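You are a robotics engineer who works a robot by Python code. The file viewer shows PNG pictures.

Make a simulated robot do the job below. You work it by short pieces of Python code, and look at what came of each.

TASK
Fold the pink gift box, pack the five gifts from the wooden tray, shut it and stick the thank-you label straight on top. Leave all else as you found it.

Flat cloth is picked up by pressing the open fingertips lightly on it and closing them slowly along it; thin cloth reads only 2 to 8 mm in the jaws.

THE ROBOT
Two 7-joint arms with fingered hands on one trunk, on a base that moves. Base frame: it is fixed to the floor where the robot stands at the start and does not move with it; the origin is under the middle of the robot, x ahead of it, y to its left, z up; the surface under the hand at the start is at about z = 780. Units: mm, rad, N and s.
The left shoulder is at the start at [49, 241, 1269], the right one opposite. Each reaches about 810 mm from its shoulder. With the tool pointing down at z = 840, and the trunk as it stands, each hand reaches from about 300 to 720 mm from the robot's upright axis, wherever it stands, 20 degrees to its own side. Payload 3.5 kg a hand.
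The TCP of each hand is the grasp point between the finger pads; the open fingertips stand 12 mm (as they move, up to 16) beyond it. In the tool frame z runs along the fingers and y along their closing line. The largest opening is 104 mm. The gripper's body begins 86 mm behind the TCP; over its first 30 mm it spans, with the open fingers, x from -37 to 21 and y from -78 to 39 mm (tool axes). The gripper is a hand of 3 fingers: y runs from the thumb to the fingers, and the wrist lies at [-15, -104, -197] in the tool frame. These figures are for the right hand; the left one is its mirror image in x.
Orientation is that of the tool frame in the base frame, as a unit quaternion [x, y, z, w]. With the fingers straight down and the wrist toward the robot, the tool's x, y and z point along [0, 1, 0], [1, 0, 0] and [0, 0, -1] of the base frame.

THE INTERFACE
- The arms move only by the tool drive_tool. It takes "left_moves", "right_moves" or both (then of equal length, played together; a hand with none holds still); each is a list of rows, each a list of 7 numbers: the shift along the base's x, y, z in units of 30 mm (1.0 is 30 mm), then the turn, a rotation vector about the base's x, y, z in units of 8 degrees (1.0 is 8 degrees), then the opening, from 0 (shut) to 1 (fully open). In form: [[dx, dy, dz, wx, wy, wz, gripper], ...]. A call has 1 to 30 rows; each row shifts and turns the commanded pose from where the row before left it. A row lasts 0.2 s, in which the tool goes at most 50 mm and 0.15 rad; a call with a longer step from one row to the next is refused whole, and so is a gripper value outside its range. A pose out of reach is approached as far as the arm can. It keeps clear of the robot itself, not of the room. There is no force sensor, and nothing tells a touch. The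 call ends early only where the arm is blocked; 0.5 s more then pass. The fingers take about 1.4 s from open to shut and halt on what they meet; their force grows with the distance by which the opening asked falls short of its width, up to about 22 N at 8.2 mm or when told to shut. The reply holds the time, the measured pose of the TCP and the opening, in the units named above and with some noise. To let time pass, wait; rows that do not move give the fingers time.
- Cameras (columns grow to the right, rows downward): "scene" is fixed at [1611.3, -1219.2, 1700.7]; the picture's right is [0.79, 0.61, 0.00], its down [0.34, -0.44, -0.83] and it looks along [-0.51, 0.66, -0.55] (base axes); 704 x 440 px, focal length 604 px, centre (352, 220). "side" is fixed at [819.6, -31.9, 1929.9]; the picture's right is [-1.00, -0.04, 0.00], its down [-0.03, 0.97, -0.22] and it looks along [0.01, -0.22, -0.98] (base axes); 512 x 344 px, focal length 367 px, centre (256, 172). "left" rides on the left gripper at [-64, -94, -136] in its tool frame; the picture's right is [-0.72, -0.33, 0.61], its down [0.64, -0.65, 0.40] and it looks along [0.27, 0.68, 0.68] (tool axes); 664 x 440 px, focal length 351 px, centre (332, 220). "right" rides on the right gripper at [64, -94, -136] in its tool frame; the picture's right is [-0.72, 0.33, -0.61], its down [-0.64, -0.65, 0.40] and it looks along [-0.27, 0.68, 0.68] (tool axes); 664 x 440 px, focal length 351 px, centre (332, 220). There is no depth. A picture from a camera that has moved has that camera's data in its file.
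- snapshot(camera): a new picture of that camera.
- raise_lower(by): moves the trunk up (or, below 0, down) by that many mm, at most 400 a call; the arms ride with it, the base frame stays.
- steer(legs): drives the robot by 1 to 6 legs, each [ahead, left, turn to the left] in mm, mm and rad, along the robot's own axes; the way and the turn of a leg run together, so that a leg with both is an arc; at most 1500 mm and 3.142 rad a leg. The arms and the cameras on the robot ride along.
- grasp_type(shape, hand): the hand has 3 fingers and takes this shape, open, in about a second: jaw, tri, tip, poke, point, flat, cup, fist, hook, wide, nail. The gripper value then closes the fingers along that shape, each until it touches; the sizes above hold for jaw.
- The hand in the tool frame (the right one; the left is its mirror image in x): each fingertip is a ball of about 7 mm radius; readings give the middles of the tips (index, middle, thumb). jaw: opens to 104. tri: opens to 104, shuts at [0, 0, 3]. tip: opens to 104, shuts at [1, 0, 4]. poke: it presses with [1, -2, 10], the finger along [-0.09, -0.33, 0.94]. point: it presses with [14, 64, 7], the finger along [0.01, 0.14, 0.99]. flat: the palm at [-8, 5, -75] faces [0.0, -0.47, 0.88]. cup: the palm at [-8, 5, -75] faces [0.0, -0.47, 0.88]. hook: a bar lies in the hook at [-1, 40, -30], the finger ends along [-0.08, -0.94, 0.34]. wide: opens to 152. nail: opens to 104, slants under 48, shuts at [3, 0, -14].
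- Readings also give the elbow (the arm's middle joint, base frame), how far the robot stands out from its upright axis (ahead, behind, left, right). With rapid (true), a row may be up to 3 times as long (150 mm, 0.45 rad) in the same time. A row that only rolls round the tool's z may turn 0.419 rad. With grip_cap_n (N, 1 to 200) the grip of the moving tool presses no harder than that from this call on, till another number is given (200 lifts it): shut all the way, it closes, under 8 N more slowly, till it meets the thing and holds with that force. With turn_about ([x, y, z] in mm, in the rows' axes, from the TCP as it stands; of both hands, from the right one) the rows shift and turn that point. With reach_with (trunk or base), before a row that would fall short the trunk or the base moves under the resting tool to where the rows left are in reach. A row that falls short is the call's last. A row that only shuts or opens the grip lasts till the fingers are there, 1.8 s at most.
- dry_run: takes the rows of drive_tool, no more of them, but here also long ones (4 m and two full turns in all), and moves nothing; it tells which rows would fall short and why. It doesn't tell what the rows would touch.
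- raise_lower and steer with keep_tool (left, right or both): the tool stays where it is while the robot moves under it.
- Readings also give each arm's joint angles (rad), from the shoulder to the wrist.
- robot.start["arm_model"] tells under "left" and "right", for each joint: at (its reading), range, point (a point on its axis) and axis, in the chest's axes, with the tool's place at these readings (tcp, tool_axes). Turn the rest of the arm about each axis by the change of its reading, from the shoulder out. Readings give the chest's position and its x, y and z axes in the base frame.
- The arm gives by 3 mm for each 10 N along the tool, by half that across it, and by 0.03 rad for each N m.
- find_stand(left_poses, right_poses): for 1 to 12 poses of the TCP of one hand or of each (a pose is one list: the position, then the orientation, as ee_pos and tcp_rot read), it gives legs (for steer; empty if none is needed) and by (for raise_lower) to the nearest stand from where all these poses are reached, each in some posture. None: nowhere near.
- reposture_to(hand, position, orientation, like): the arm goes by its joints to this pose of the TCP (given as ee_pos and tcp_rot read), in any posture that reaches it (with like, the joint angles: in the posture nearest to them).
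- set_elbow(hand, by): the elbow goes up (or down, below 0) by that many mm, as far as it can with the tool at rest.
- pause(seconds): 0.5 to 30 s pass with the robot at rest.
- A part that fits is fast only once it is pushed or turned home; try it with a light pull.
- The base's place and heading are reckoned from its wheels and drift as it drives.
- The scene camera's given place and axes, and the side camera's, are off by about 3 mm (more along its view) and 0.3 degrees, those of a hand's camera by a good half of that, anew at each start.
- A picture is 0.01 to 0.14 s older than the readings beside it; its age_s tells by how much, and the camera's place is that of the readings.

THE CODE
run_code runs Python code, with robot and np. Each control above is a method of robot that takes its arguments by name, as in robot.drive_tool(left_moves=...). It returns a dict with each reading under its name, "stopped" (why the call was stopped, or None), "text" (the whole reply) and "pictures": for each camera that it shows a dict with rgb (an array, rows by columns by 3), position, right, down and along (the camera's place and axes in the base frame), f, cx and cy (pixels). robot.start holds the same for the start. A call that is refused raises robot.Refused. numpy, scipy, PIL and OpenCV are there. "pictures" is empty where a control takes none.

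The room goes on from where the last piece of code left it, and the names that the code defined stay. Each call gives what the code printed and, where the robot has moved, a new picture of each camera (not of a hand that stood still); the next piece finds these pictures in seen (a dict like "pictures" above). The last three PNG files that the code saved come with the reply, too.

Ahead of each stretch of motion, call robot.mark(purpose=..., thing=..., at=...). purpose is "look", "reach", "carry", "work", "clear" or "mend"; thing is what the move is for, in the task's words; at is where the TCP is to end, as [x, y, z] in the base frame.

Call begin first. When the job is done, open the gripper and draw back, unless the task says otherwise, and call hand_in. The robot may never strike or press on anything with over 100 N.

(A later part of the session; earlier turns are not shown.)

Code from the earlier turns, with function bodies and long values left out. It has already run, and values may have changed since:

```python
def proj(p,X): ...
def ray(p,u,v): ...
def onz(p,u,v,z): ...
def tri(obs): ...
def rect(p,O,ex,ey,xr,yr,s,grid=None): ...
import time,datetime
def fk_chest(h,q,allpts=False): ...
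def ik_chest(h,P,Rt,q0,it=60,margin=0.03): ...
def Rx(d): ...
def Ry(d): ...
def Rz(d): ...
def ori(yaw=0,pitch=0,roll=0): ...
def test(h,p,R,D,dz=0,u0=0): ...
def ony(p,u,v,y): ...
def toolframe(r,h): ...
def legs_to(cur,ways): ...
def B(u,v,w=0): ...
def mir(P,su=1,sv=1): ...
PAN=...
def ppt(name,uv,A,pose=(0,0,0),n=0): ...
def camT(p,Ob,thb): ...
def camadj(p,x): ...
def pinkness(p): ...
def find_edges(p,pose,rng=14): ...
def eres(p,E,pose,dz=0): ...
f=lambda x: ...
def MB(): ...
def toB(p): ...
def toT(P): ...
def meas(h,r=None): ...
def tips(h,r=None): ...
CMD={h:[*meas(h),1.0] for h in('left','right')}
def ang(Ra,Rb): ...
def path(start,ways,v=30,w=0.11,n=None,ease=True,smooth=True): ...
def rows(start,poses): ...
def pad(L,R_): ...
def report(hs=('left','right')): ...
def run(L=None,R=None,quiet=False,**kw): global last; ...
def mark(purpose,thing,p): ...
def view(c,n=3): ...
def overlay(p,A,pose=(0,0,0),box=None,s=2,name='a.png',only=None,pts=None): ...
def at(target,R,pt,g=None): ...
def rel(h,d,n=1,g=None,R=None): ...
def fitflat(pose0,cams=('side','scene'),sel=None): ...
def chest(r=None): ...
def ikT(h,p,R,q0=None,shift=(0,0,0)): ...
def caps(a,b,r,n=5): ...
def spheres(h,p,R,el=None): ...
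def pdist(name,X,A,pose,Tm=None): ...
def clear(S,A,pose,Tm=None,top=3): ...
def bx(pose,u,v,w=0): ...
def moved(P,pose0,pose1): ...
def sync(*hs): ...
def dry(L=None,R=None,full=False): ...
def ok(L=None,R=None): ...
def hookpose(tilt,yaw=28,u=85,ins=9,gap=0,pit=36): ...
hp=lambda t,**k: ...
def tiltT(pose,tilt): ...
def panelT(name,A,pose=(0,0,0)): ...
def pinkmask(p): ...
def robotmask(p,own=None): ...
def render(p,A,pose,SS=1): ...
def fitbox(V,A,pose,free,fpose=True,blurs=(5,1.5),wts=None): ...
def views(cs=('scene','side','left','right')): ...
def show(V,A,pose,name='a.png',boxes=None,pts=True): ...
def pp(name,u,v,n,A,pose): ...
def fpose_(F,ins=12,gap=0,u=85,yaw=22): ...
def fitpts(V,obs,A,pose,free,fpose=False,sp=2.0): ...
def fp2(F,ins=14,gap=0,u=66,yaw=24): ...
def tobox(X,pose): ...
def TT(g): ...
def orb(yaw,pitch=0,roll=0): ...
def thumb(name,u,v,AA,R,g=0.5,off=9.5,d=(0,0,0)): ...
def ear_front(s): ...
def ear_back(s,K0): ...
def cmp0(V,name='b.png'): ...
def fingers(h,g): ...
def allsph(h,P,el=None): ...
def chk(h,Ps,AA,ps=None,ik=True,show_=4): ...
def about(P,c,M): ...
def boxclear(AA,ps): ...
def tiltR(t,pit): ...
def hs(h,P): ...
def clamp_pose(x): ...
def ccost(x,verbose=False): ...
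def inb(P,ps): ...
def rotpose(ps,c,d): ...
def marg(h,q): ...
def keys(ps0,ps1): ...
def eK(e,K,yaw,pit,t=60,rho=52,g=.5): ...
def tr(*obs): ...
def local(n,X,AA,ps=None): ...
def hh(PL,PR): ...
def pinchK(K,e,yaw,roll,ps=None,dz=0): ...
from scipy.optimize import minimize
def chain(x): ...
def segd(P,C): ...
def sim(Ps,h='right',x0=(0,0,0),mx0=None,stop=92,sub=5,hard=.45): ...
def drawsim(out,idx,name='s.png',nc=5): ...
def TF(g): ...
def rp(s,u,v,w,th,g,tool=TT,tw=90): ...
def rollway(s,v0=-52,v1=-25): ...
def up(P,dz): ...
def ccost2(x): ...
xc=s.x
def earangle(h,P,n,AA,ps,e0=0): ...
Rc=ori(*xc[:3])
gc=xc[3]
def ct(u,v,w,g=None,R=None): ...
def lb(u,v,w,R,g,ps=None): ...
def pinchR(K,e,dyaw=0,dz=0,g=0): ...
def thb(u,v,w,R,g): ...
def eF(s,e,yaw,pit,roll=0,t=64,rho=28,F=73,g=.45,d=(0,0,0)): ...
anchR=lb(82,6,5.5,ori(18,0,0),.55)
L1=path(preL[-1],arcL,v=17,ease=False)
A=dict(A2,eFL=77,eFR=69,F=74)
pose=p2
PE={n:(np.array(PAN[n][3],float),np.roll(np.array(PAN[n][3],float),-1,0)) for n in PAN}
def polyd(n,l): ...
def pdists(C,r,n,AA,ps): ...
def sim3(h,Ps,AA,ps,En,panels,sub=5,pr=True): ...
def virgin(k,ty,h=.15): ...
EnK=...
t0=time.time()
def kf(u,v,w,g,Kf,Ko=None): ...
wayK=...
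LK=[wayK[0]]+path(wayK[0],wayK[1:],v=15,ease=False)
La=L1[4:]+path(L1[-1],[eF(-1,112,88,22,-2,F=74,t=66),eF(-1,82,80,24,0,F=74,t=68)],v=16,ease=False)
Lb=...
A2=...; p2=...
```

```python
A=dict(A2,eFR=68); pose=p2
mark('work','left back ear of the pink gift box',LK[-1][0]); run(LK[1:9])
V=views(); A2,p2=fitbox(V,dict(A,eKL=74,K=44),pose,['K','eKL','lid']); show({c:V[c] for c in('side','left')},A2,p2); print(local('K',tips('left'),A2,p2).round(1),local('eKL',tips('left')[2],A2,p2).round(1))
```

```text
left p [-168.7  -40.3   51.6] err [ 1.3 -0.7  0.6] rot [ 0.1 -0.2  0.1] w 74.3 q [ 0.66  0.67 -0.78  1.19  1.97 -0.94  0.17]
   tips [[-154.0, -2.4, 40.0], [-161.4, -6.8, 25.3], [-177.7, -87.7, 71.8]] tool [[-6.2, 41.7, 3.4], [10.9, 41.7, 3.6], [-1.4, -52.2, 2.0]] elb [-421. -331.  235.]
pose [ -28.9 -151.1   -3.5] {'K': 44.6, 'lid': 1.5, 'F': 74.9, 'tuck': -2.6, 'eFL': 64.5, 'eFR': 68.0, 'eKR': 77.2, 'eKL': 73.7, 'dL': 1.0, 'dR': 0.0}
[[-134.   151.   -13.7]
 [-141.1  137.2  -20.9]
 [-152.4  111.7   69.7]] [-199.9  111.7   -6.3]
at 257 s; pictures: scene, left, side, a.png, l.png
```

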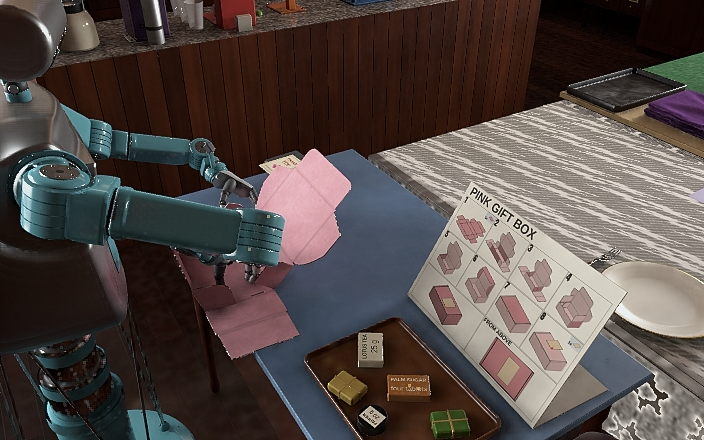

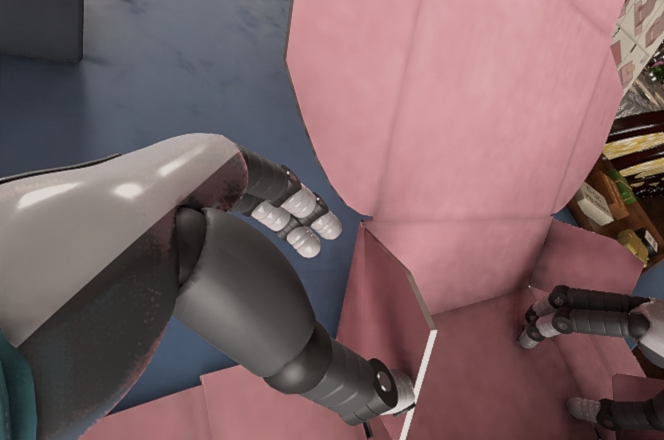

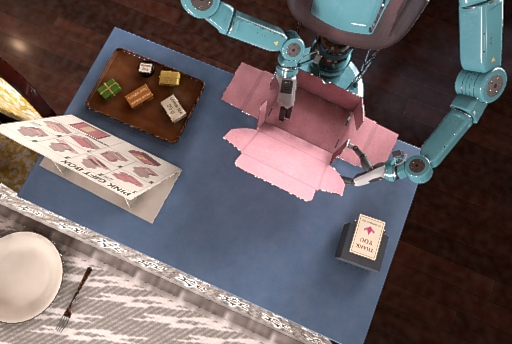

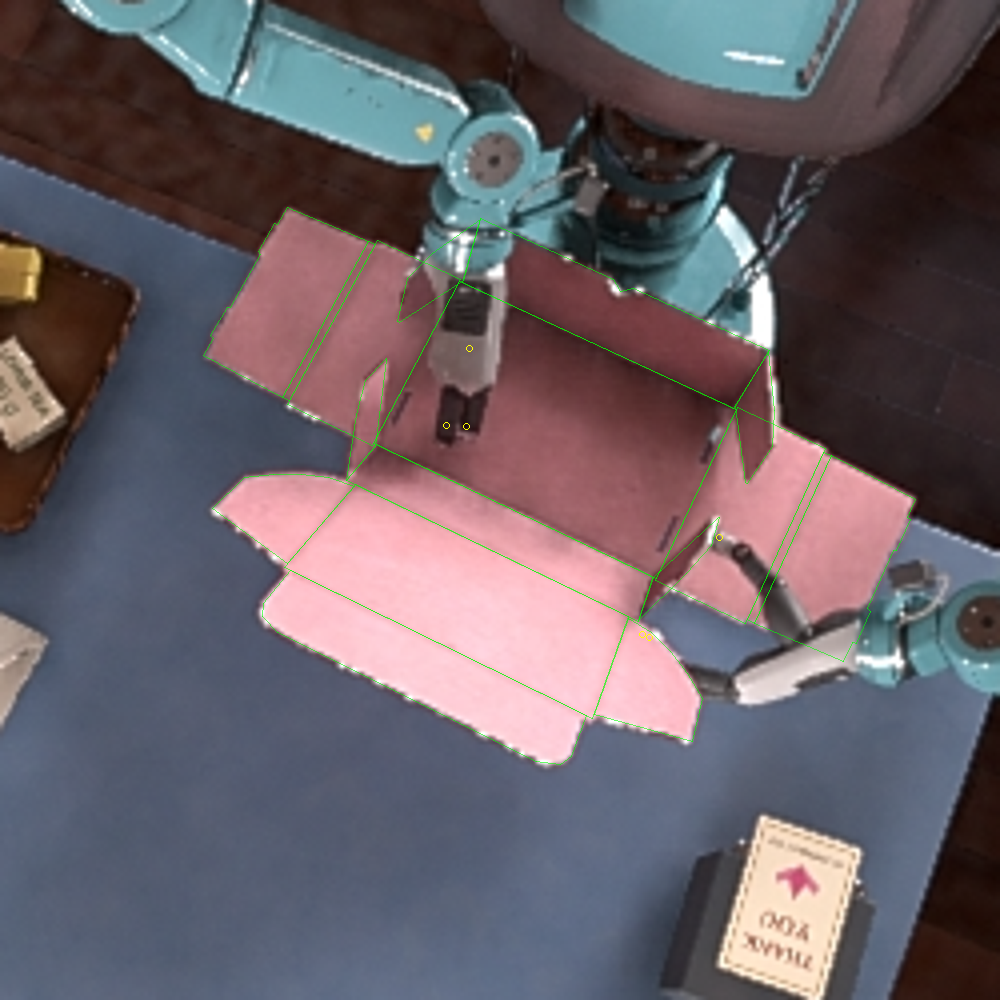

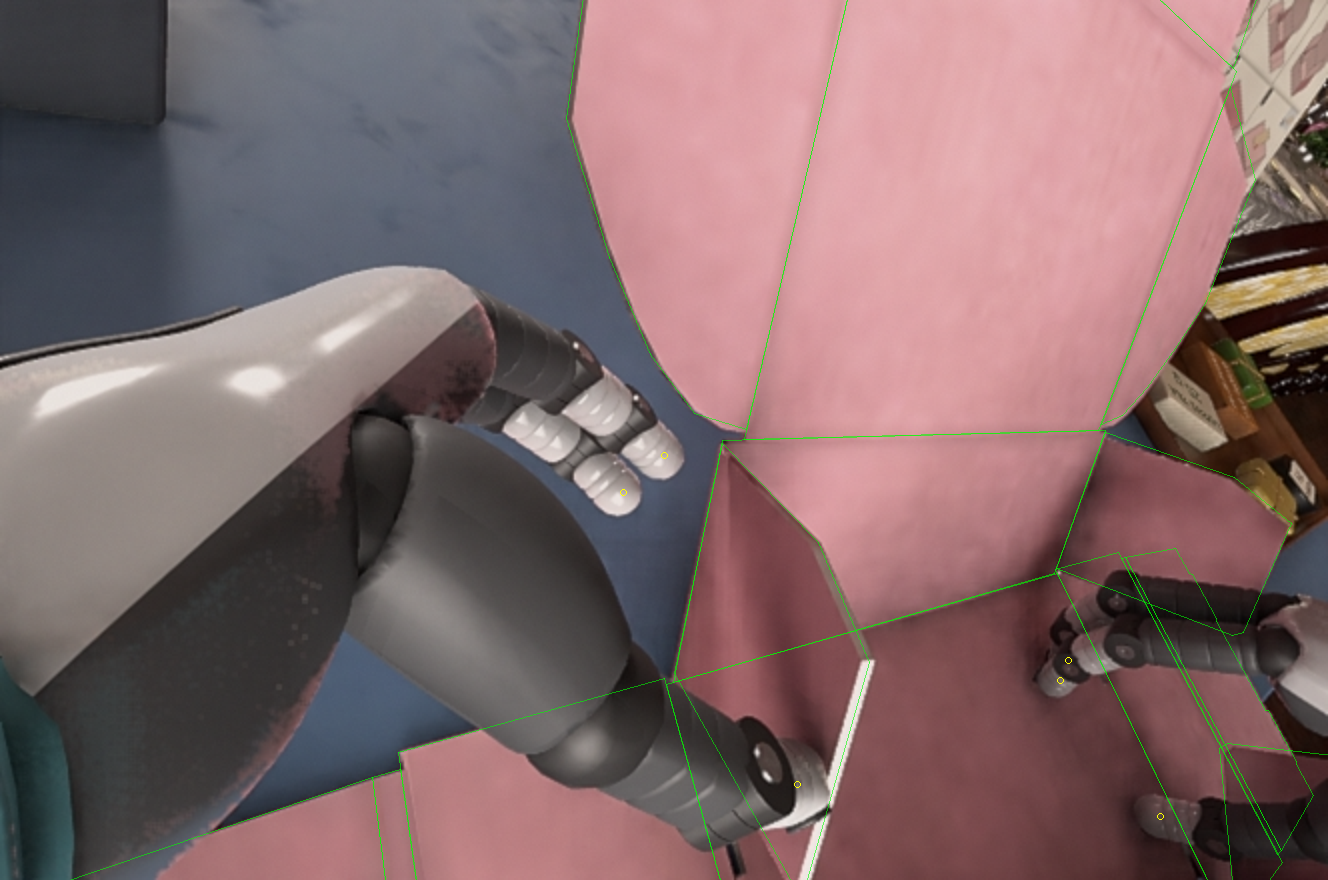

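```python
A=dict(A2); pose=p2; print(CMD['left'][2])
gk=.6
wy=[kf(-148,32,36,gk,46),kf(-124,29,28,gk,52),kf(-104,25,18,gk,71),kf(xc[4],xc[5]+1,15,gk,84)]
LK2=[(p,R,gk) for p,R,g in path(CMD['left'],wy,v=13,ease=False)]
rs=sim3('left',[tuple(CMD['left'])]+LK2,A,pose,EnK,['K','lid','dL','eKL'])
if ok(LK2): run(LK2)
V=views(); A2,p2=fitbox(V,dict(A,eKL=119,K=83),pose,['K','lid','tuck','dL']); show({c:V[c] for c in('side','left')},A2,p2); print(local('K',tips('left'),A2,p2).round(1),tobox(tips('left')[2],p2).round(1))
```

```text
0.681780368892497
0 {'K': 44, 'eKL': 74, 'lid': 0, 'dL': 0} ['thumb-eKL@[-191, 113, -9]'] low fing 15
1 {'K': 43, 'eKL': 80, 'lid': 0, 'dL': 0} ['thumb-eKL@[-180, 109, -9]'] low fing 8
2 {'K': 41, 'eKL': 93, 'lid': 0, 'dL': 0} ['fing-K@[-116, 141, -8]', 'thumb-eKL@[-181, 100, -9]'] low fing 9
3 {'K': 46, 'eKL': 104, 'lid': 0, 'dL': 0} ['fing-K@[-106, 136, -8]', 'thumb-eKL@[-181, 97, -9]'] low fing 11
4 {'K': 52, 'eKL': 111, 'lid': 0, 'dL': 0} ['fing-K@[-98, 133, -8]', 'thumb-eKL@[-183, 94, -9]'] low fing 13
5 {'K': 59, 'eKL': 117, 'lid': 0, 'dL': 0} ['fing-K@[-91, 129, -8]', 'thumb-eKL@[-185, 91, -9]'] low fing 15
6 {'K': 68, 'eKL': 119, 'lid': 0, 'dL': 0} ['fing-K@[-131, 151, -9]', 'thumb-eKL@[-187, 91, -9]'] low fing 16
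7 {'K': 76, 'eKL': 120, 'lid': 0, 'dL': 0} ['fing-K@[-130, 149, -10]', 'thumb-eKL@[-189, 91, -9]'] low thumb 17
8 {'K': 83, 'eKL': 120, 'lid': 0, 'dL': 0} ['fing-K@[-129, 147, -10]', 'thumb-eKL@[-190, 91, -9]'] low thumb 10
dry 8 every row is in reach
left p [-126.2  -83.1   27.5] err [-2.9  1.9 -0.9] rot [0.1 0.3 0.3] w 51.9 q [ 0.24  0.54 -0.48  1.41  2.08 -0.7  -0.63]
   tips [[-113.2, -51.6, 38.6], [-121.1, -53.2, 23.1], [-131.5, -117.8, 17.4]] tool [[-5.4, 35.2, 3.6], [10.7, 28.4, 4.0], [0.3, -36.4, 3.0]] elb [-394. -416.  175.]
pose [ -28.6 -150.    -3.8] {'K': 81.8, 'lid': 0.1, 'F': 74.9, 'tuck': -0.9, 'eFL': 64.5, 'eFR': 68.0, 'eKR': 77.2, 'eKL': 119.0, 'dL': 2.8, 'dR': 0.0}
[[ -90.9  120.3   -5.6]
 [ -98.6  104.6   -5.7]
 [-104.8   89.8   57.9]] [-104.8   25.3   17.4]
at 259 s; pictures: scene, left, side, a.png, l.png
```

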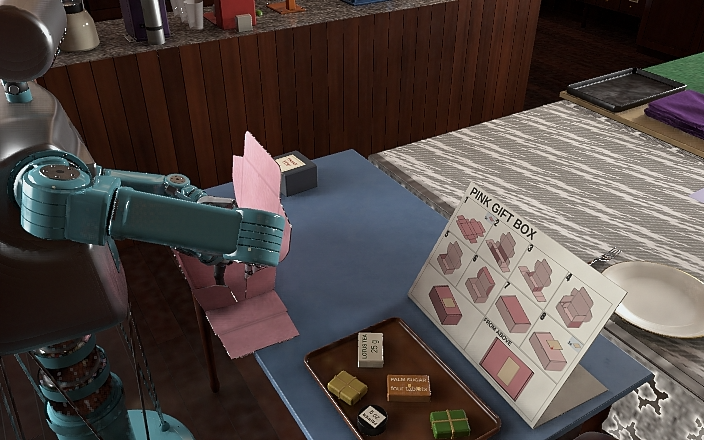

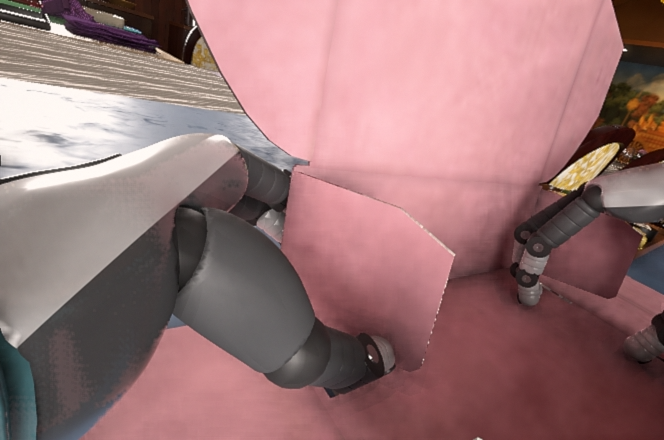

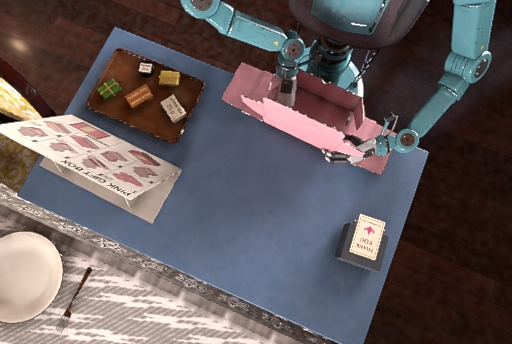

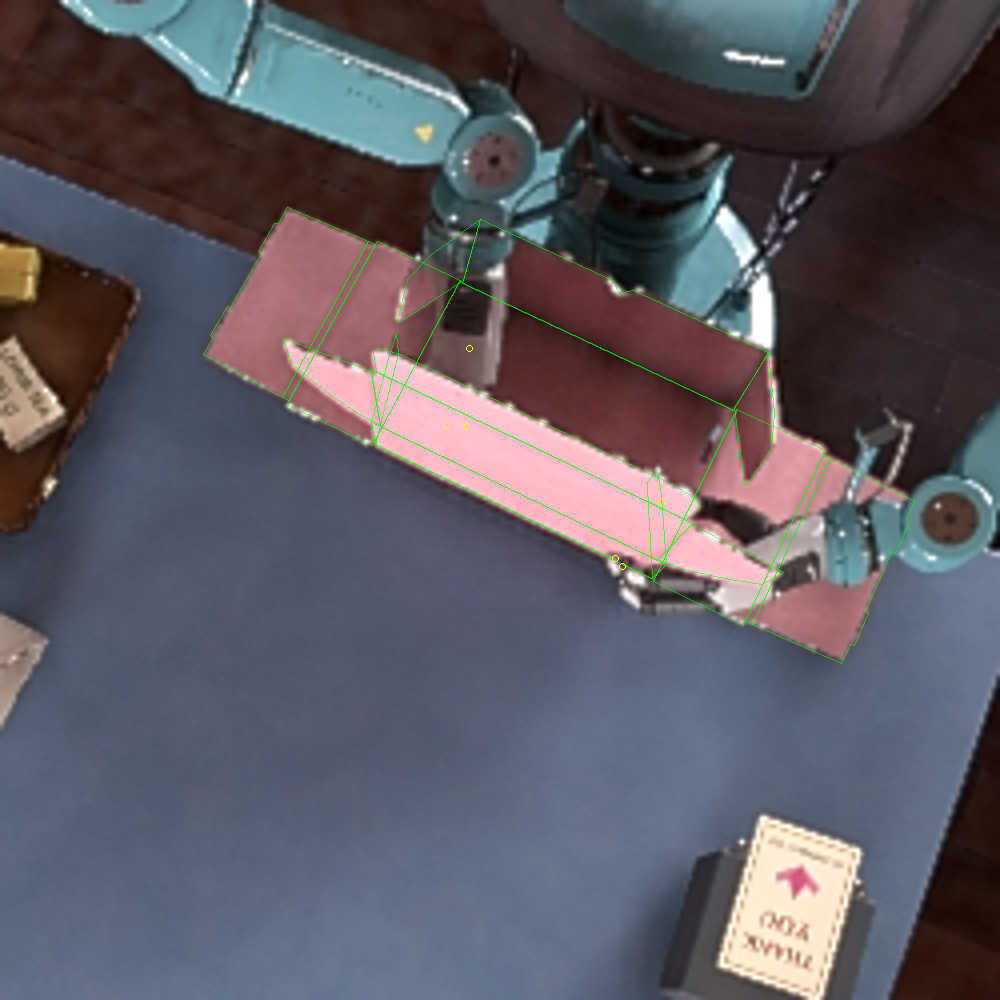

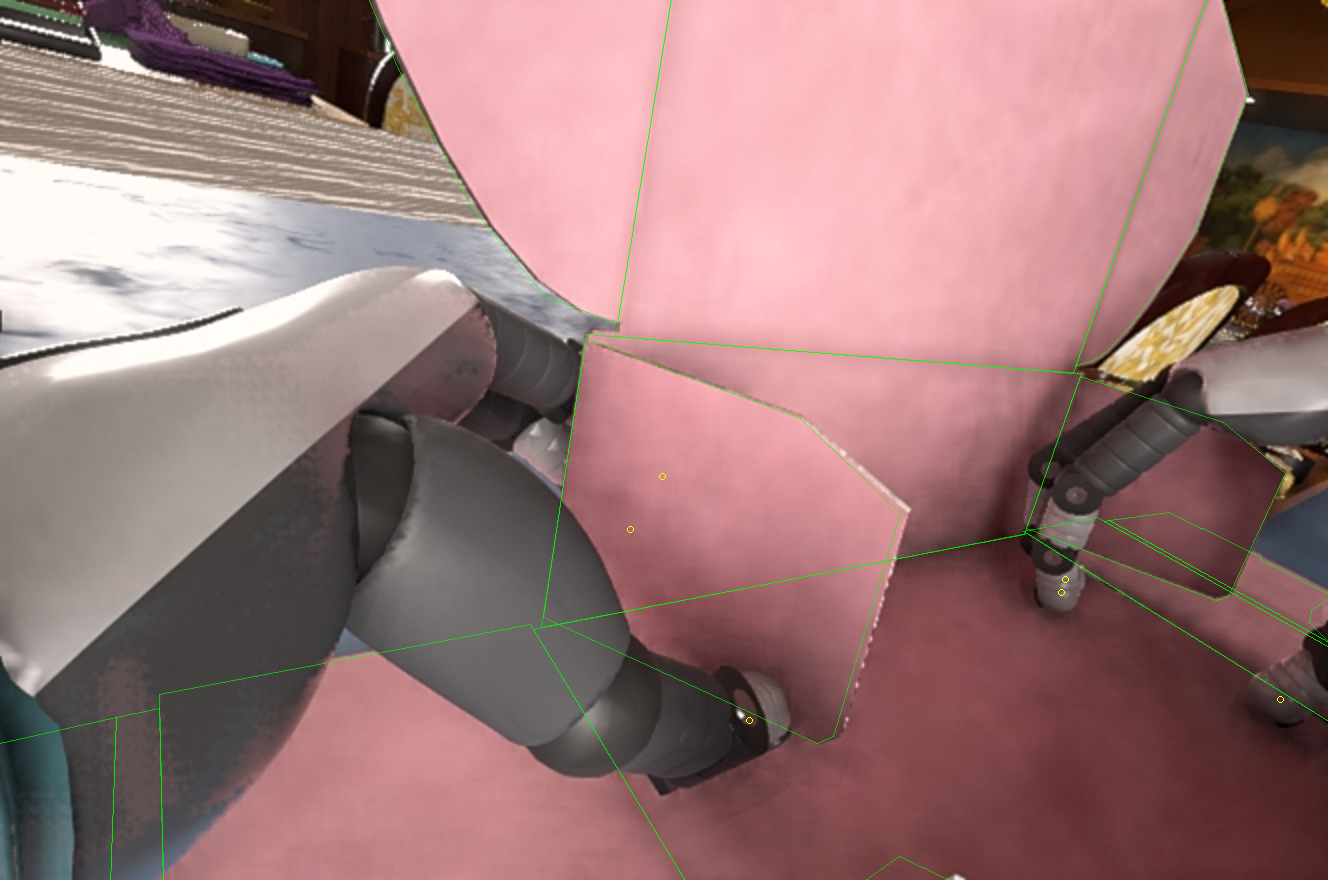

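```python
A=dict(A2); pose=p2
d=Rz(pose[2])@np.array([-1.5,-3.5,0])
p0,Rl0,_=CMD['left']; L=[(p0+d*.6+[0,0,-4],Rl0,gk),(p0+d+[0,0,-8],Rl0,gk),(p0+d+[0,0,-12],Rl0,gk)]
chk('left',[up(L[-1],4)],dict(A,K=85),show_=5)
mark('work','back wall of the pink gift box (hold it and pin the floor)',L[-1][0]); run(L)
V=views(); A2,p2=fitbox(V,dict(A,K=85),pose,['K','lid','tuck','dL']); show({c:V[c] for c in('scene','side')},A2,p2,boxes={'scene':(100,60,420,380)}); print(local('K',tips('left'),A2,p2).round(1),tobox(tips('left')[2],p2).round(1))
```

```text
chk left 1 ikerr 0 [('fing', 'K', -3, '@0'), ('fing', 'eKL', -1, '@0'), ('thumb', 'base', 0, '@0'), ('thumb', 'SL', 16, '@0'), ('palm', 'K', 19, '@0'), ('wrist', 'IL', 24, '@0'), ('thenar', 'eFL', 26, '@0')]
left p [-126.1  -85.5   18.2] err [-1.1  2.9  1.8] rot [ 0.4 -0.2  0.1] w 52.8 q [ 0.24  0.52 -0.46  1.37  2.09 -0.73 -0.68]
   tips [[-112.5, -53.4, 30.3], [-121.0, -53.8, 14.7], [-130.1, -120.2, 11.1]] tool [[-6.0, 36.2, 3.7], [10.7, 30.3, 3.3], [-3.0, -35.4, 2.8]] elb [-388. -416.  172.]
pose [ -29.4 -150.4   -3.6] {'K': 82.4, 'lid': -0.1, 'F': 74.9, 'tuck': 0.8, 'eFL': 64.5, 'eFR': 68.0, 'eKR': 77.2, 'eKL': 119.0, 'dL': 2.2, 'dR': 0.0}
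[[ -89.1  111.9   -6.1]
 [ -97.5   96.3   -7.3]
 [-102.4   83.8   58.5]] [-102.4   23.8   11.1]
at 260 s; pictures: scene, left, side, a.png
```

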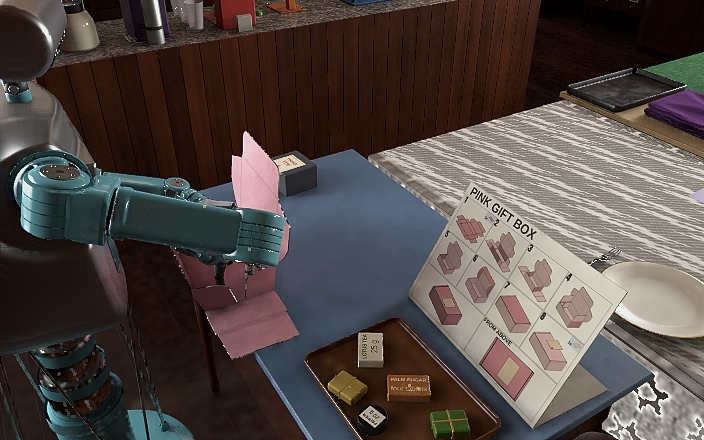

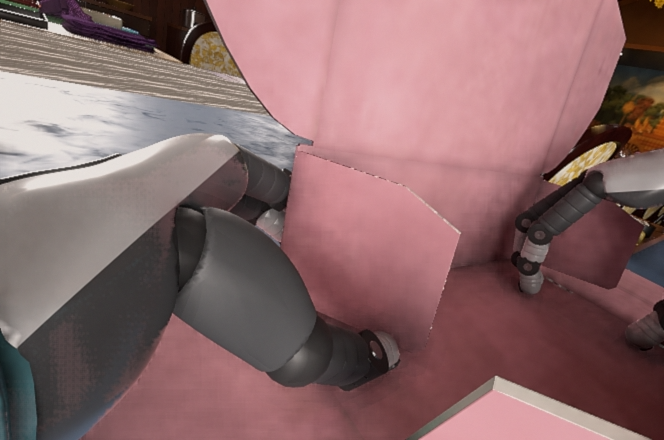

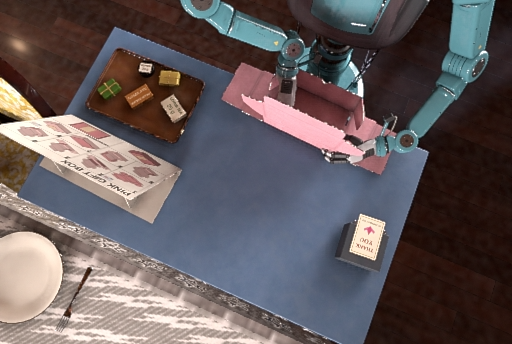

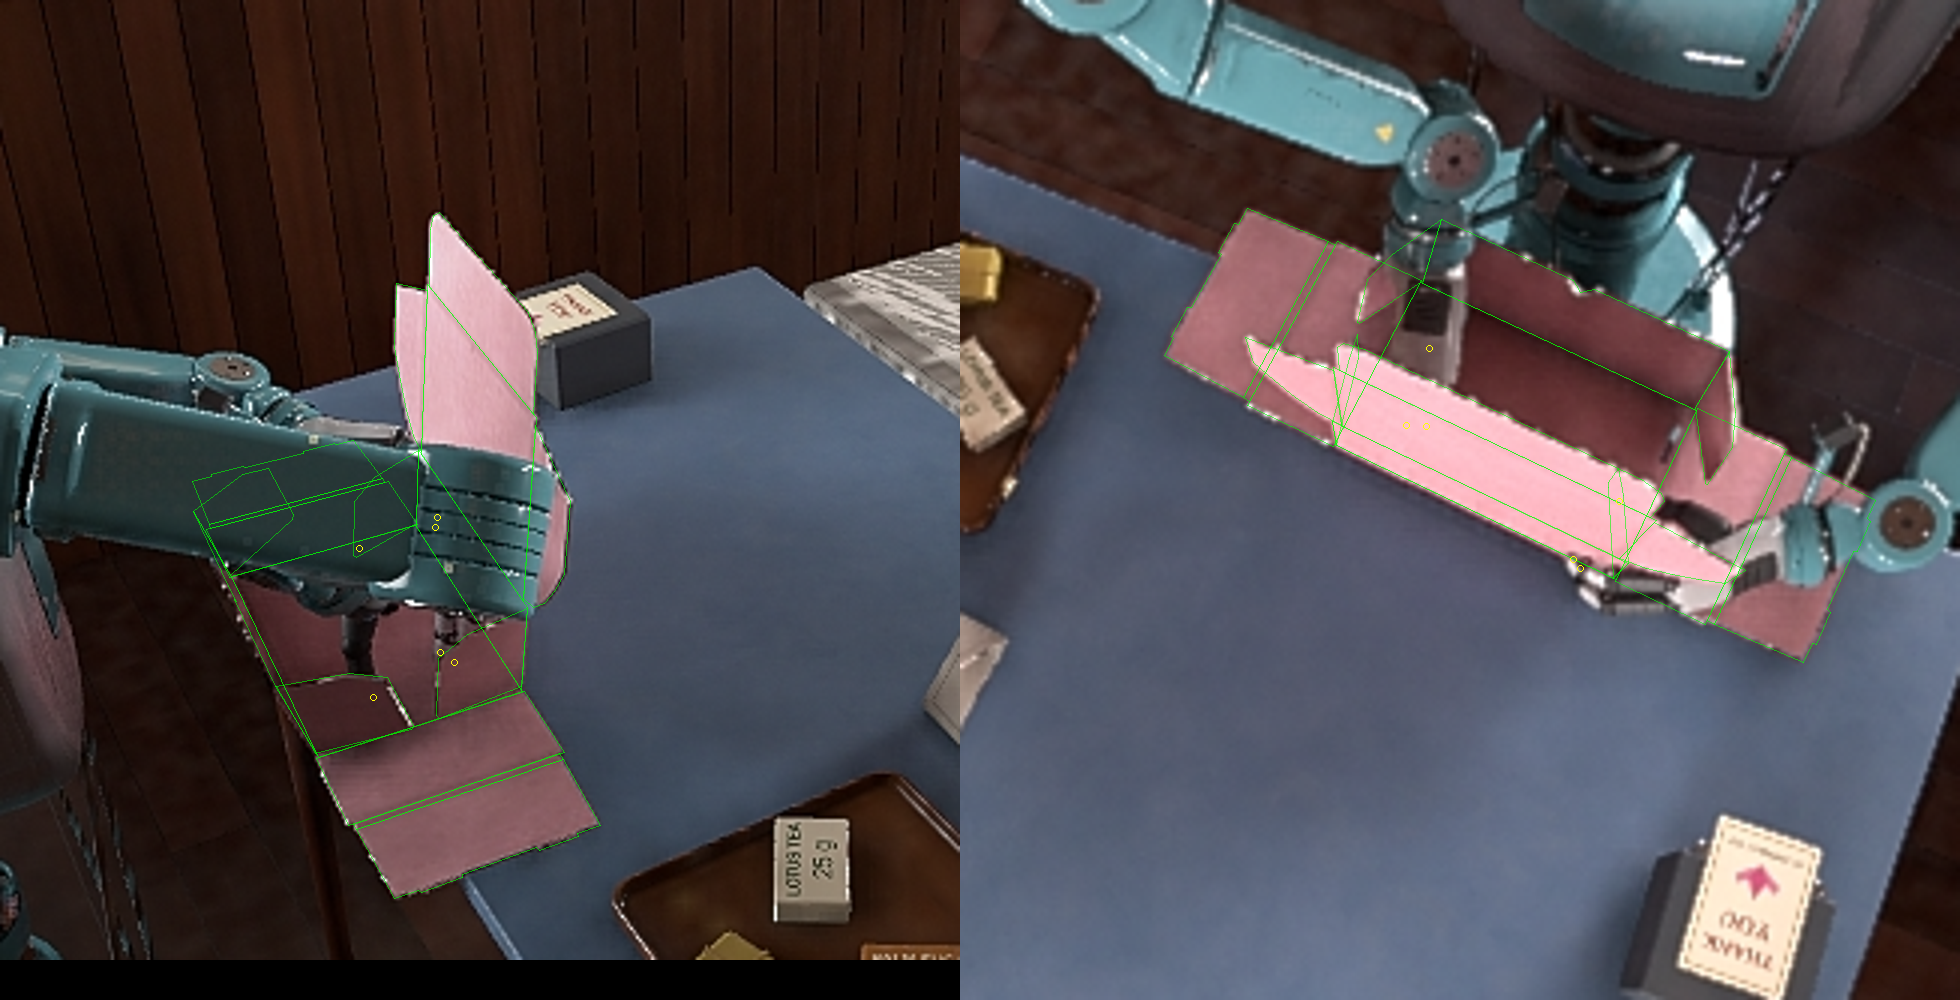

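```python
A=dict(A2); pose=p2
T3=tips('left'); piv=T3[2]*.62+T3[0]*.38
M=Rz(pose[2])@Rx(10)@Ry(5)@Rz(-pose[2]); P1=about(CMD['left'],piv,M); P1=(P1[0]+Rz(pose[2])@[0,-.5,0],P1[1],gk)
Pm=about((*meas('left'),gk),piv,M); print([tobox(piv+M@(t-piv),pose).round(1).tolist() for t in T3]); chk('left',[up(Pm,2)],dict(A,K=85),show_=6)
L=path(CMD['left'],[P1],n=4); run(L)
V=views(); A2,p2=fitbox(V,dict(A,K=85),pose,['K','lid','tuck','dL']); print(local('K',tips('left'),A2,p2).round(1),tobox(tips('left')[2],p2).round(1))
```

```text
[[-88.1, 89.0, 36.6], [-97.8, 90.7, 21.9], [-103.0, 25.4, 7.2]]
 chk left 1 ikerr 0 [('fing', 'eKL', -7, '@0'), ('thumb', 'base', -5, '@0'), ('fing', 'K', -3, '@0'), ('fing', 'dL', 12, '@0'), ('thumb', 'SL', 13, '@0'), ('palm', 'dL', 14, '@0'), ('wrist', 'IL', 25, '@0'), ('thenar', 'eFL', 25, '@0')]
left p [-127.9  -87.4   19.9] err [-2.7  1.2  2.2] rot [-0.8 -0.4  0.1] w 52.1 q [ 0.18  0.5  -0.41  1.43  2.06 -0.69 -0.83]
   tips [[-114.3, -57.9, 33.6], [-123.2, -55.5, 21.1], [-129.7, -122.1, 10.7]] tool [[-4.1, 34.8, 4.3], [10.7, 30.3, 3.3], [-7.2, -35.0, 3.4]] elb [-383. -432.  169.]
pose [ -28.4 -149.8   -3.9] {'K': 90.6, 'lid': -1.5, 'F': 74.9, 'tuck': -0.5, 'eFL': 64.5, 'eFR': 68.0, 'eKR': 77.2, 'eKL': 119.0, 'dL': 3.0, 'dR': 0.0}
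[[ -92.   114.1   -4.6]
 [-101.   101.6   -6.2]
 [-103.    91.8   60.8]] [-103.    20.6   10.7]
at 262 s; pictures: scene, left, side
```

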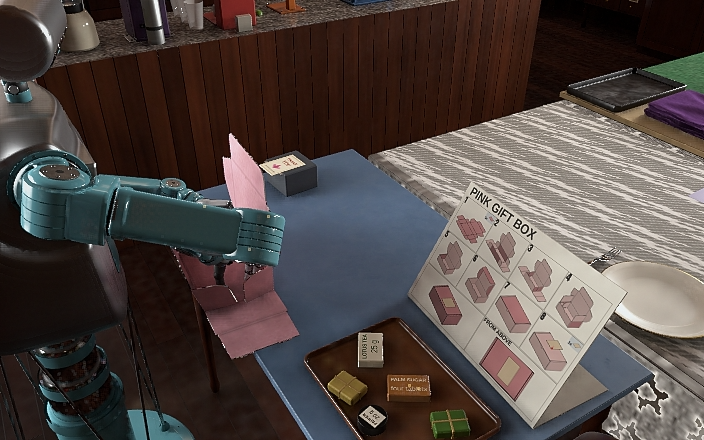

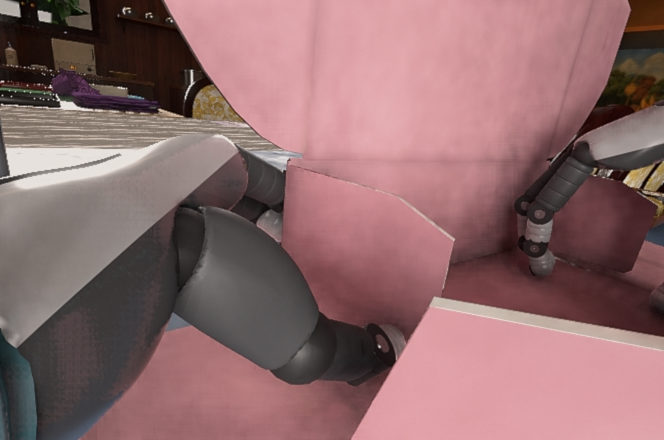

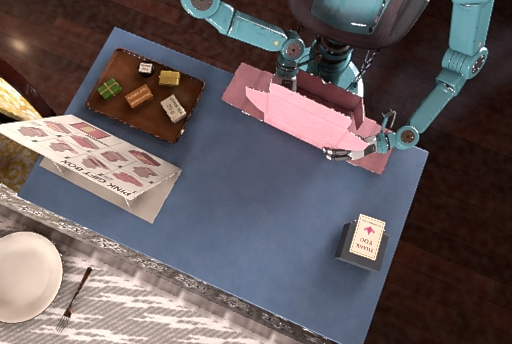

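```python
A=dict(A2); pose=p2
L=rel('left',Rz(pose[2])@[-1.5,5.5,-2.5],n=2); run(L)
V=views(); A2,p2=fitbox(V,dict(A,K=85),pose,['K','lid','tuck','dL']); print(local('K',tips('left'),A2,p2).round(1),tobox(tips('left')[2],p2).round(1)); chk('left',[(*meas('left'),.56)],A2,p2,show_=7)
```

```text
left p [-126.9  -82.7   19.9] err [-0.6  0.4  4.7] rot [-0.8 -0.6 -0.2] w 52.1 q [ 0.2   0.49 -0.41  1.41  2.06 -0.71 -0.84]
   tips [[-113.3, -55.5, 33.9], [-122.0, -50.8, 21.1], [-128.3, -120.7, 11.9]] tool [[-5.2, 32.8, 4.1], [10.7, 30.3, 3.3], [-9.8, -37.4, 3.3]] elb [-381. -427.  166.]
pose [ -28.5 -150.    -3.7] {'K': 87.7, 'lid': -0.0, 'F': 74.9, 'tuck': 0.7, 'eFL': 64.5, 'eFR': 68.0, 'eKR': 77.2, 'eKL': 119.0, 'dL': 3.5, 'dR': 0.0}
[[ -90.8  114.6   -5.9]
 [ -99.8  102.1  -10.6]
 [-101.4   90.    59.1]] [-101.4   22.8   11.9]
 chk left 1 ikerr 0 [('thumb', 'base', -6, '@0'), ('fing', 'eKL', -1, '@0'), ('fing', 'K', 0, '@0'), ('fing', 'dL', 12, '@0'), ('thumb', 'SL', 12, '@0'), ('palm', 'dL', 15, '@0'), ('wrist', 'IL', 23, '@0'), ('thenar', 'eFL', 27, '@0')]
at 262 s; pictures: scene, left, side
```

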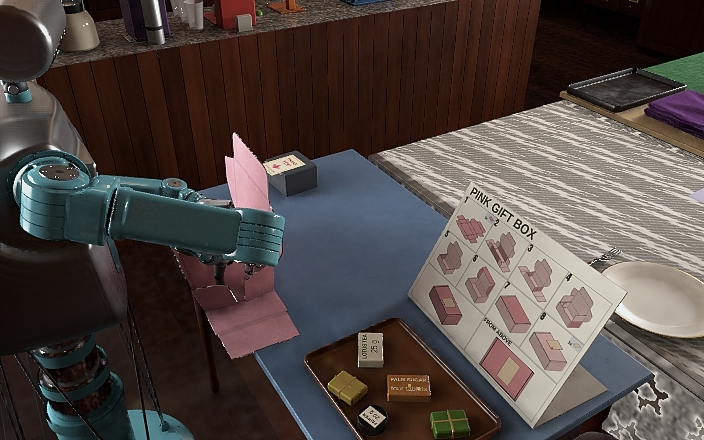

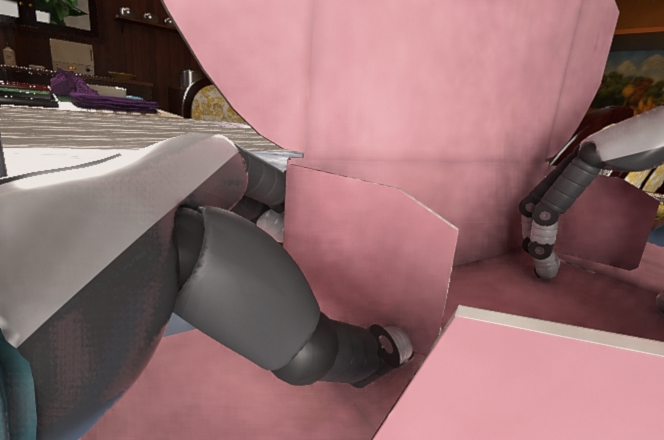

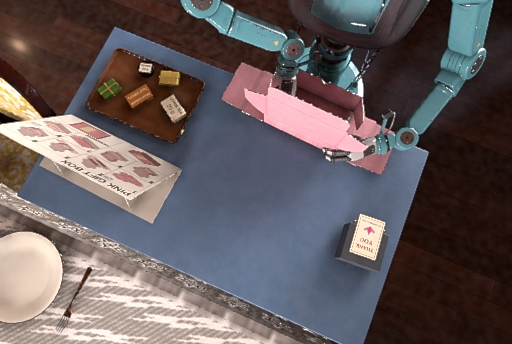

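```python
A=dict(A2); pose=p2
def quant(Ps,g0,pt=None):
    "opening changes of 0 or at least 4 mm"
    out=[];g=g0
    for i,P in enumerate(Ps):
        if abs(P[2]-g)>=.04: g=P[2]
        out.append((P[0],P[1],g))
    return out
def rq(s,u,v,w,th,g,tool=TT,yaw=90,roll=0): return at([s*u,v,w],ori(s*yaw,th,s*roll),tool(g),g)
def lift(s,v0=-60): return [rq(s,193,v0,-62,62,.25,TF,75),rq(s,191,v0,-36,62,.25,TF,75),rq(s,190,v0,-19,62,.25,TF,75),rq(s,182,v0,4,62,.25,TF,76),rq(s,170,v0,21,62,.25,TF,78),rq(s,160,v0+2,40,62,.25,TF,81),rq(s,145,v0+8,56,62,.25,TF,84)]
def over(s,v1=-35): return [rq(s,140,v1-6,88,62,.35,TF,87),rq(s,134,v1,120,62,.6,TF),rq(s,110,v1,122,58,.6,TF),rq(s,138,v1,56,48,.6)]
def shut(s,v1=-35): return [rq(s,137,v1,56,28,.6),rq(s,137,v1,55,13,.48),rq(s,137,v1,53,4,.32),rq(s,137,v1,52,0,.18)]
s=1; wy=lift(1)+over(1)+shut(1); Wr=quant([wy[0]]+path(wy[0],wy[1:],v=15,w=.1,ease=False),.25); print(len(Wr))
def sim(Ps,h='right',x0=(0,0,0),stop=91.5,sub=5):
    x=np.array(x0,float); mx=x.copy(); out=[]; sg=1 if h=='right' else -1
    for P0,P1 in zip([Ps[0]]+Ps[:-1],Ps):
        k,C0,r=hs(h,P0); _,C1,_=hs(h,P1)
        for t in np.arange(1,sub+1)/sub:
            C3=C0+(C1-C0)*t; m=np.abs(C3[:,1])<80+r*.6; C=(C3[:,[0,2]]*[sg,1])[m]; rr=r[m]+1
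            tau=lambda a:np.minimum(8*a,100+.25*a); tm=tau(mx); rest=np.where(mx>13,.55*mx,0); ke=np.where(mx>13,tm/np.maximum(mx-rest,1),8)
            def E(x):
                e=np.where((x>mx)&(x>13),.5*ke*(np.maximum(mx,13)-rest)**2+(100+.125*(x+np.maximum(mx,13)))*(x-np.maximum(mx,13)),.5*ke*(x-rest)**2).sum()
                return e+1500*(np.maximum(0,rr-segd(chain(x),C))**2).sum()+2000*(max(0,x[0]-stop)**2+max(0,-x[0])**2+max(0,x[1]-95)**2)
            x=minimize(E,x,method='L-BFGS-B',bounds=[(a-7,a+7) for a in x]).x; mx=np.maximum(mx,x)
        d=segd(chain(x),C)-rr; out.append((x.copy(),C,rr-1,sorted(set(k[m][d<.3])),max(0,-d.min())))
    return out
out=sim(Wr); drawsim(out,np.linspace(1,len(Wr)-1,20).round().astype(int))
pR,RR,gR=CMD['right']
app=[(pR+[0,-2,30],RR,.5),lb(105,-25,105,ori(35,12,3),.3),lb(190,-105,105,ori(60,40,8),.25),inb(rq(1,215,-135,30,60,.25,TF,72),pose),inb(rq(1,200,-125,-55,62,.25,TF,74),pose),inb(rq(1,194,-92,-66,62,.25,TF,75),pose),inb(wy[0],pose)]
Wa=quant(path(CMD['right'],app,v=34),gR); Wr=[inb(P,pose) for P in Wr]
chk('right',Wa,A,show_=6); chk('right',Wr[:14],{'F':74,'K':88,'eFR':90,'eKR':90,'SR':150},show_=8); dry(None,Wa+Wr[1:])
```

```text
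26
 chk right 22 ikerr 40 [('thumb', 'eFR', 2, '@7'), ('palm', 'IR', 6, '@21'), ('fing', 'K', 11, '@0'), ('fing', 'base', 13, '@0'), ('thumb', 'base', 13, '@0'), ('fing', 'table', 15, '@21'), ('fing', 'SR', 16, '@21'), ('fing', 'IR', 16, '@21')]
 chk right 14 ikerr 132 [('fing', 'eFR', 3, '@10'), ('fing', 'table', 15, '@3'), ('wrist', 'table', 15, '@10'), ('fore', 'table', 24, '@9'), ('thumb', 'table', 26, '@9'), ('wrist', 'tray', 28, '@12'), ('thumb', 'eFR', 29, '@10')]
dry 47 right hand would fall short: row 13, 14, 15, 16, 17, 18, 19, 20, 21, 22, 23, 24, 25, 26, 27, 28 (row 13: joint 3, 7 at its end (1 is at the shoulder); short by 16.0 mm and 0.017 rad; another posture of the arm reaches the last pose; with reach_with the robot looks for a place from which the rows are in reach)
at 262 s; pictures: scene, side, s.png
```

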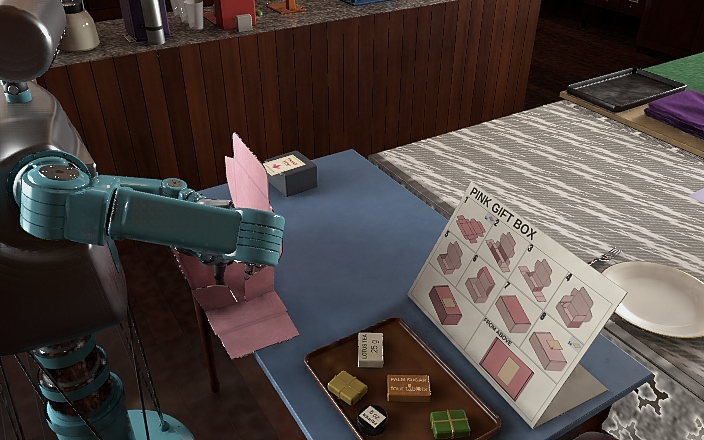

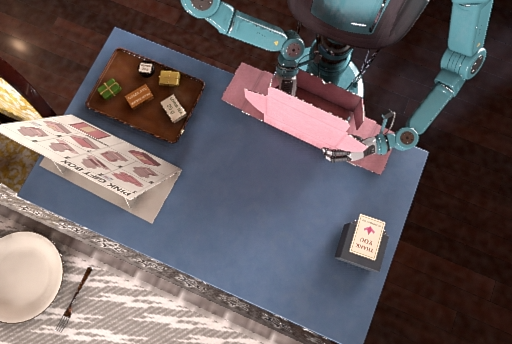

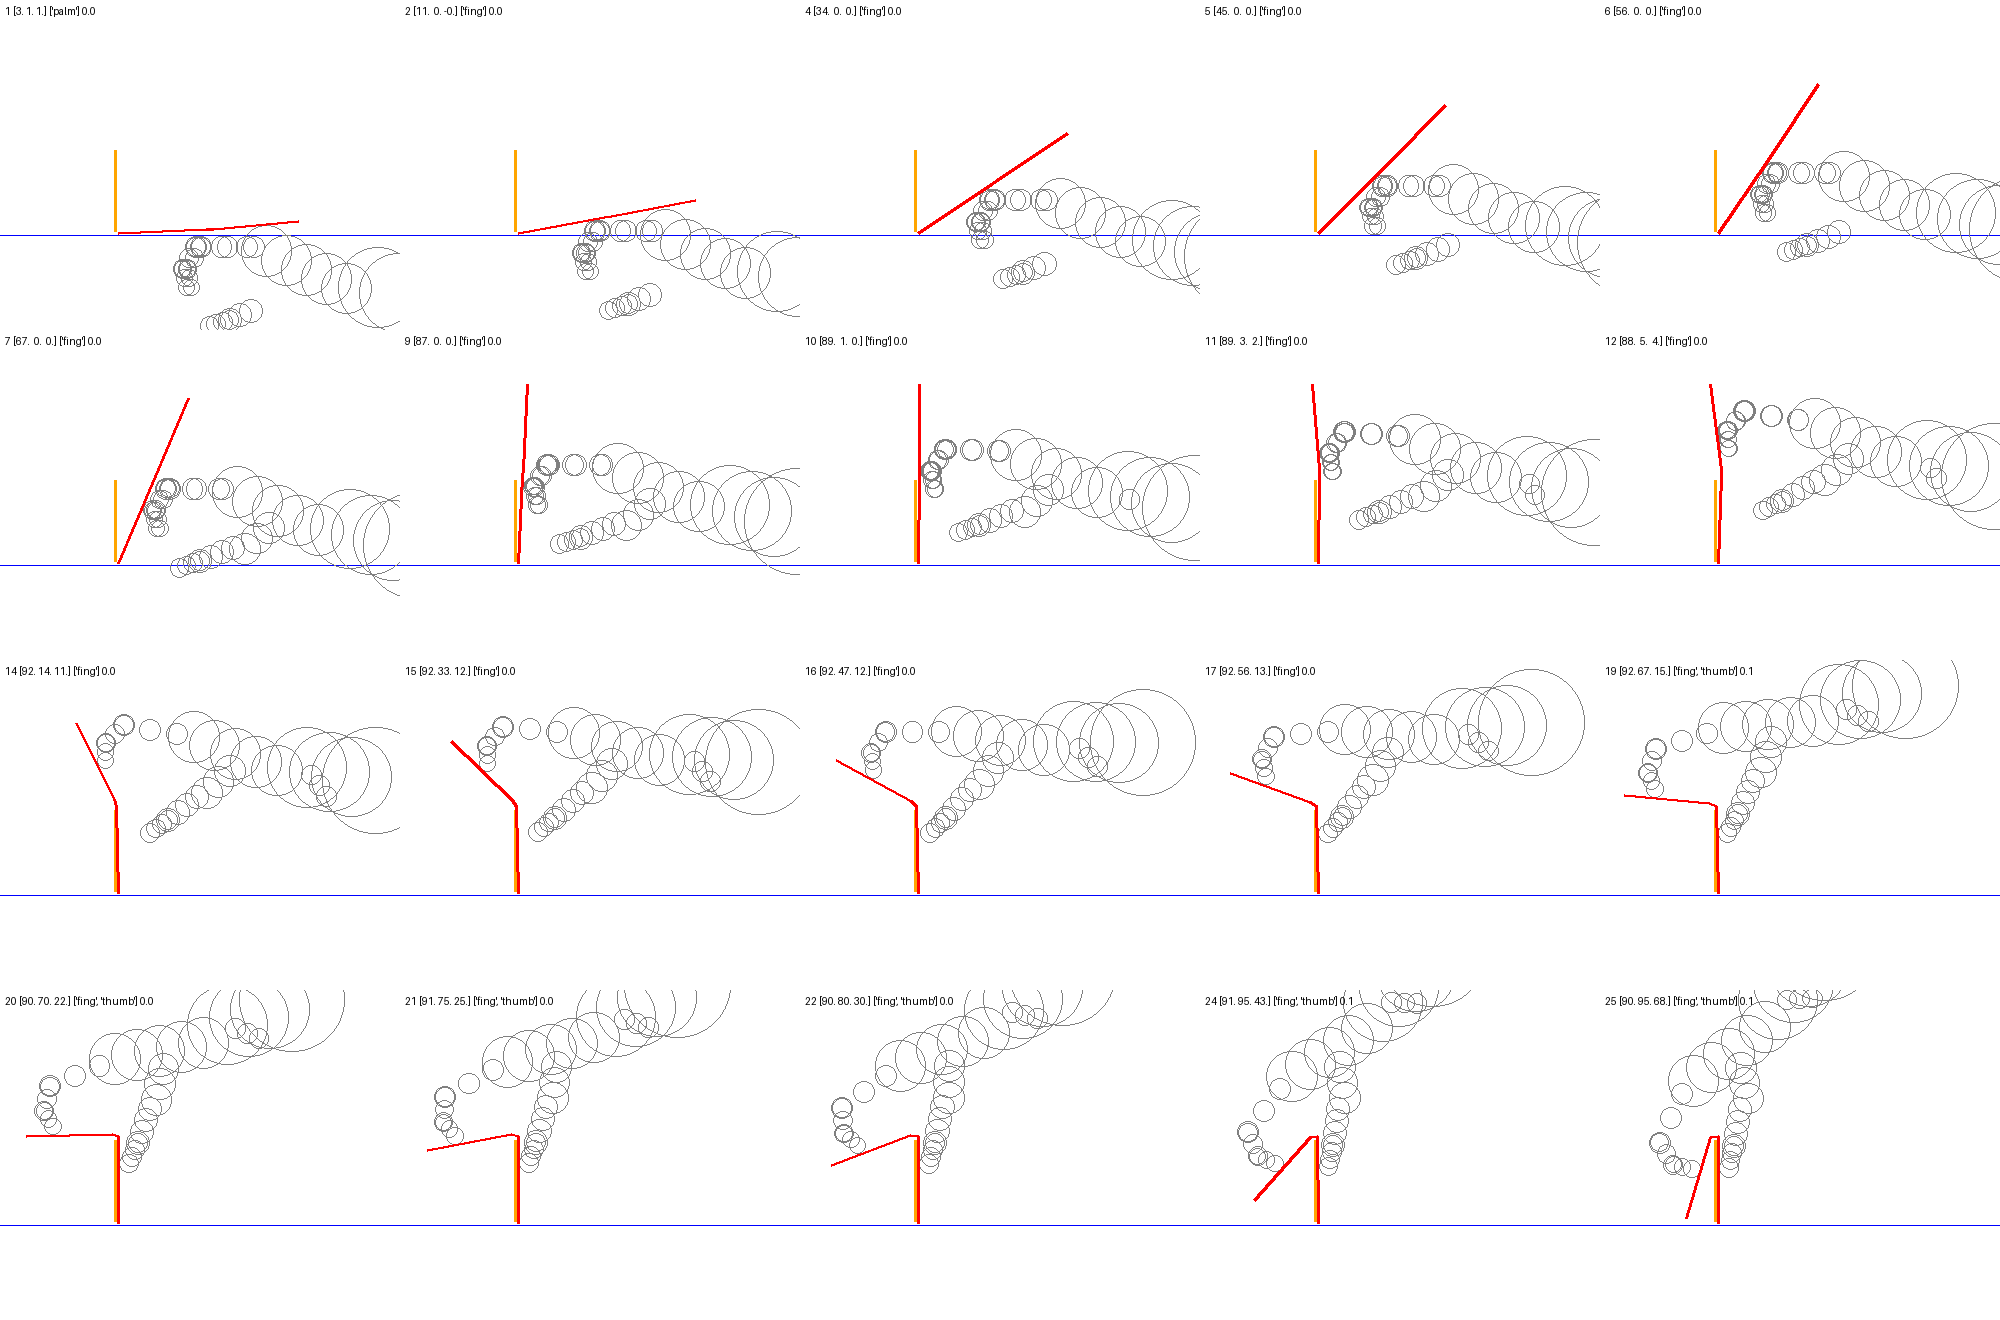

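```python
def dr(h,Ps):
    t=robot.dry_run(**{h+'_moves':rows(CMD[h],Ps)})['text']; return '\n'.join(l for l in t.split('\n') if 'fingertips' not in l).strip()[:170]
tail=[inb(rq(1,215,-135,30,60,.25,TF,72),pose),inb(rq(1,200,-125,-55,62,.25,TF,74),pose),inb(rq(1,194,-92,-66,62,.25,TF,75),pose)]+[inb(P,pose) for P in wy]
up0=(pR+[0,-2,30],RR,.5)
opts={'orig':[up0,lb(105,-25,105,ori(35,12,3),.3),lb(190,-105,105,ori(60,40,8),.25)],
'yawfirst':[up0,lb(100,-10,105,ori(55,5,0),.3),lb(170,-30,105,ori(75,30,0),.25),lb(215,-70,90,ori(75,55,0),.25)],
'pitchfirst':[up0,lb(100,-10,105,ori(30,20,0),.3),lb(170,-30,105,ori(50,45,0),.25),lb(215,-70,90,ori(65,58,0),.25)],
'roll':[up0,lb(100,-10,105,ori(40,10,12),.3),lb(170,-40,105,ori(55,30,22),.25),lb(215,-90,90,ori(68,52,10),.25)],
'rollneg':[up0,lb(100,-10,105,ori(45,10,-8),.3),lb(170,-30,105,ori(70,35,-12),.25),lb(215,-70,90,ori(75,55,-5),.25)],
'far':[up0,lb(100,0,105,ori(45,12,0),.3),lb(200,10,105,ori(58,36,0),.25),lb(235,-40,90,ori(70,55,0),.25)]}
for k,o in opts.items(): print(k,len(o+tail),dr('right',o+tail))
```

```text
orig 21 every row is in reach
yawfirst 22 every row is in reach
pitchfirst 22 every row is in reach
roll 22 every row is in reach
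rollneg 22 every row is in reach
far 22 every row is in reach
at 262 s; pictures: scene, side
```

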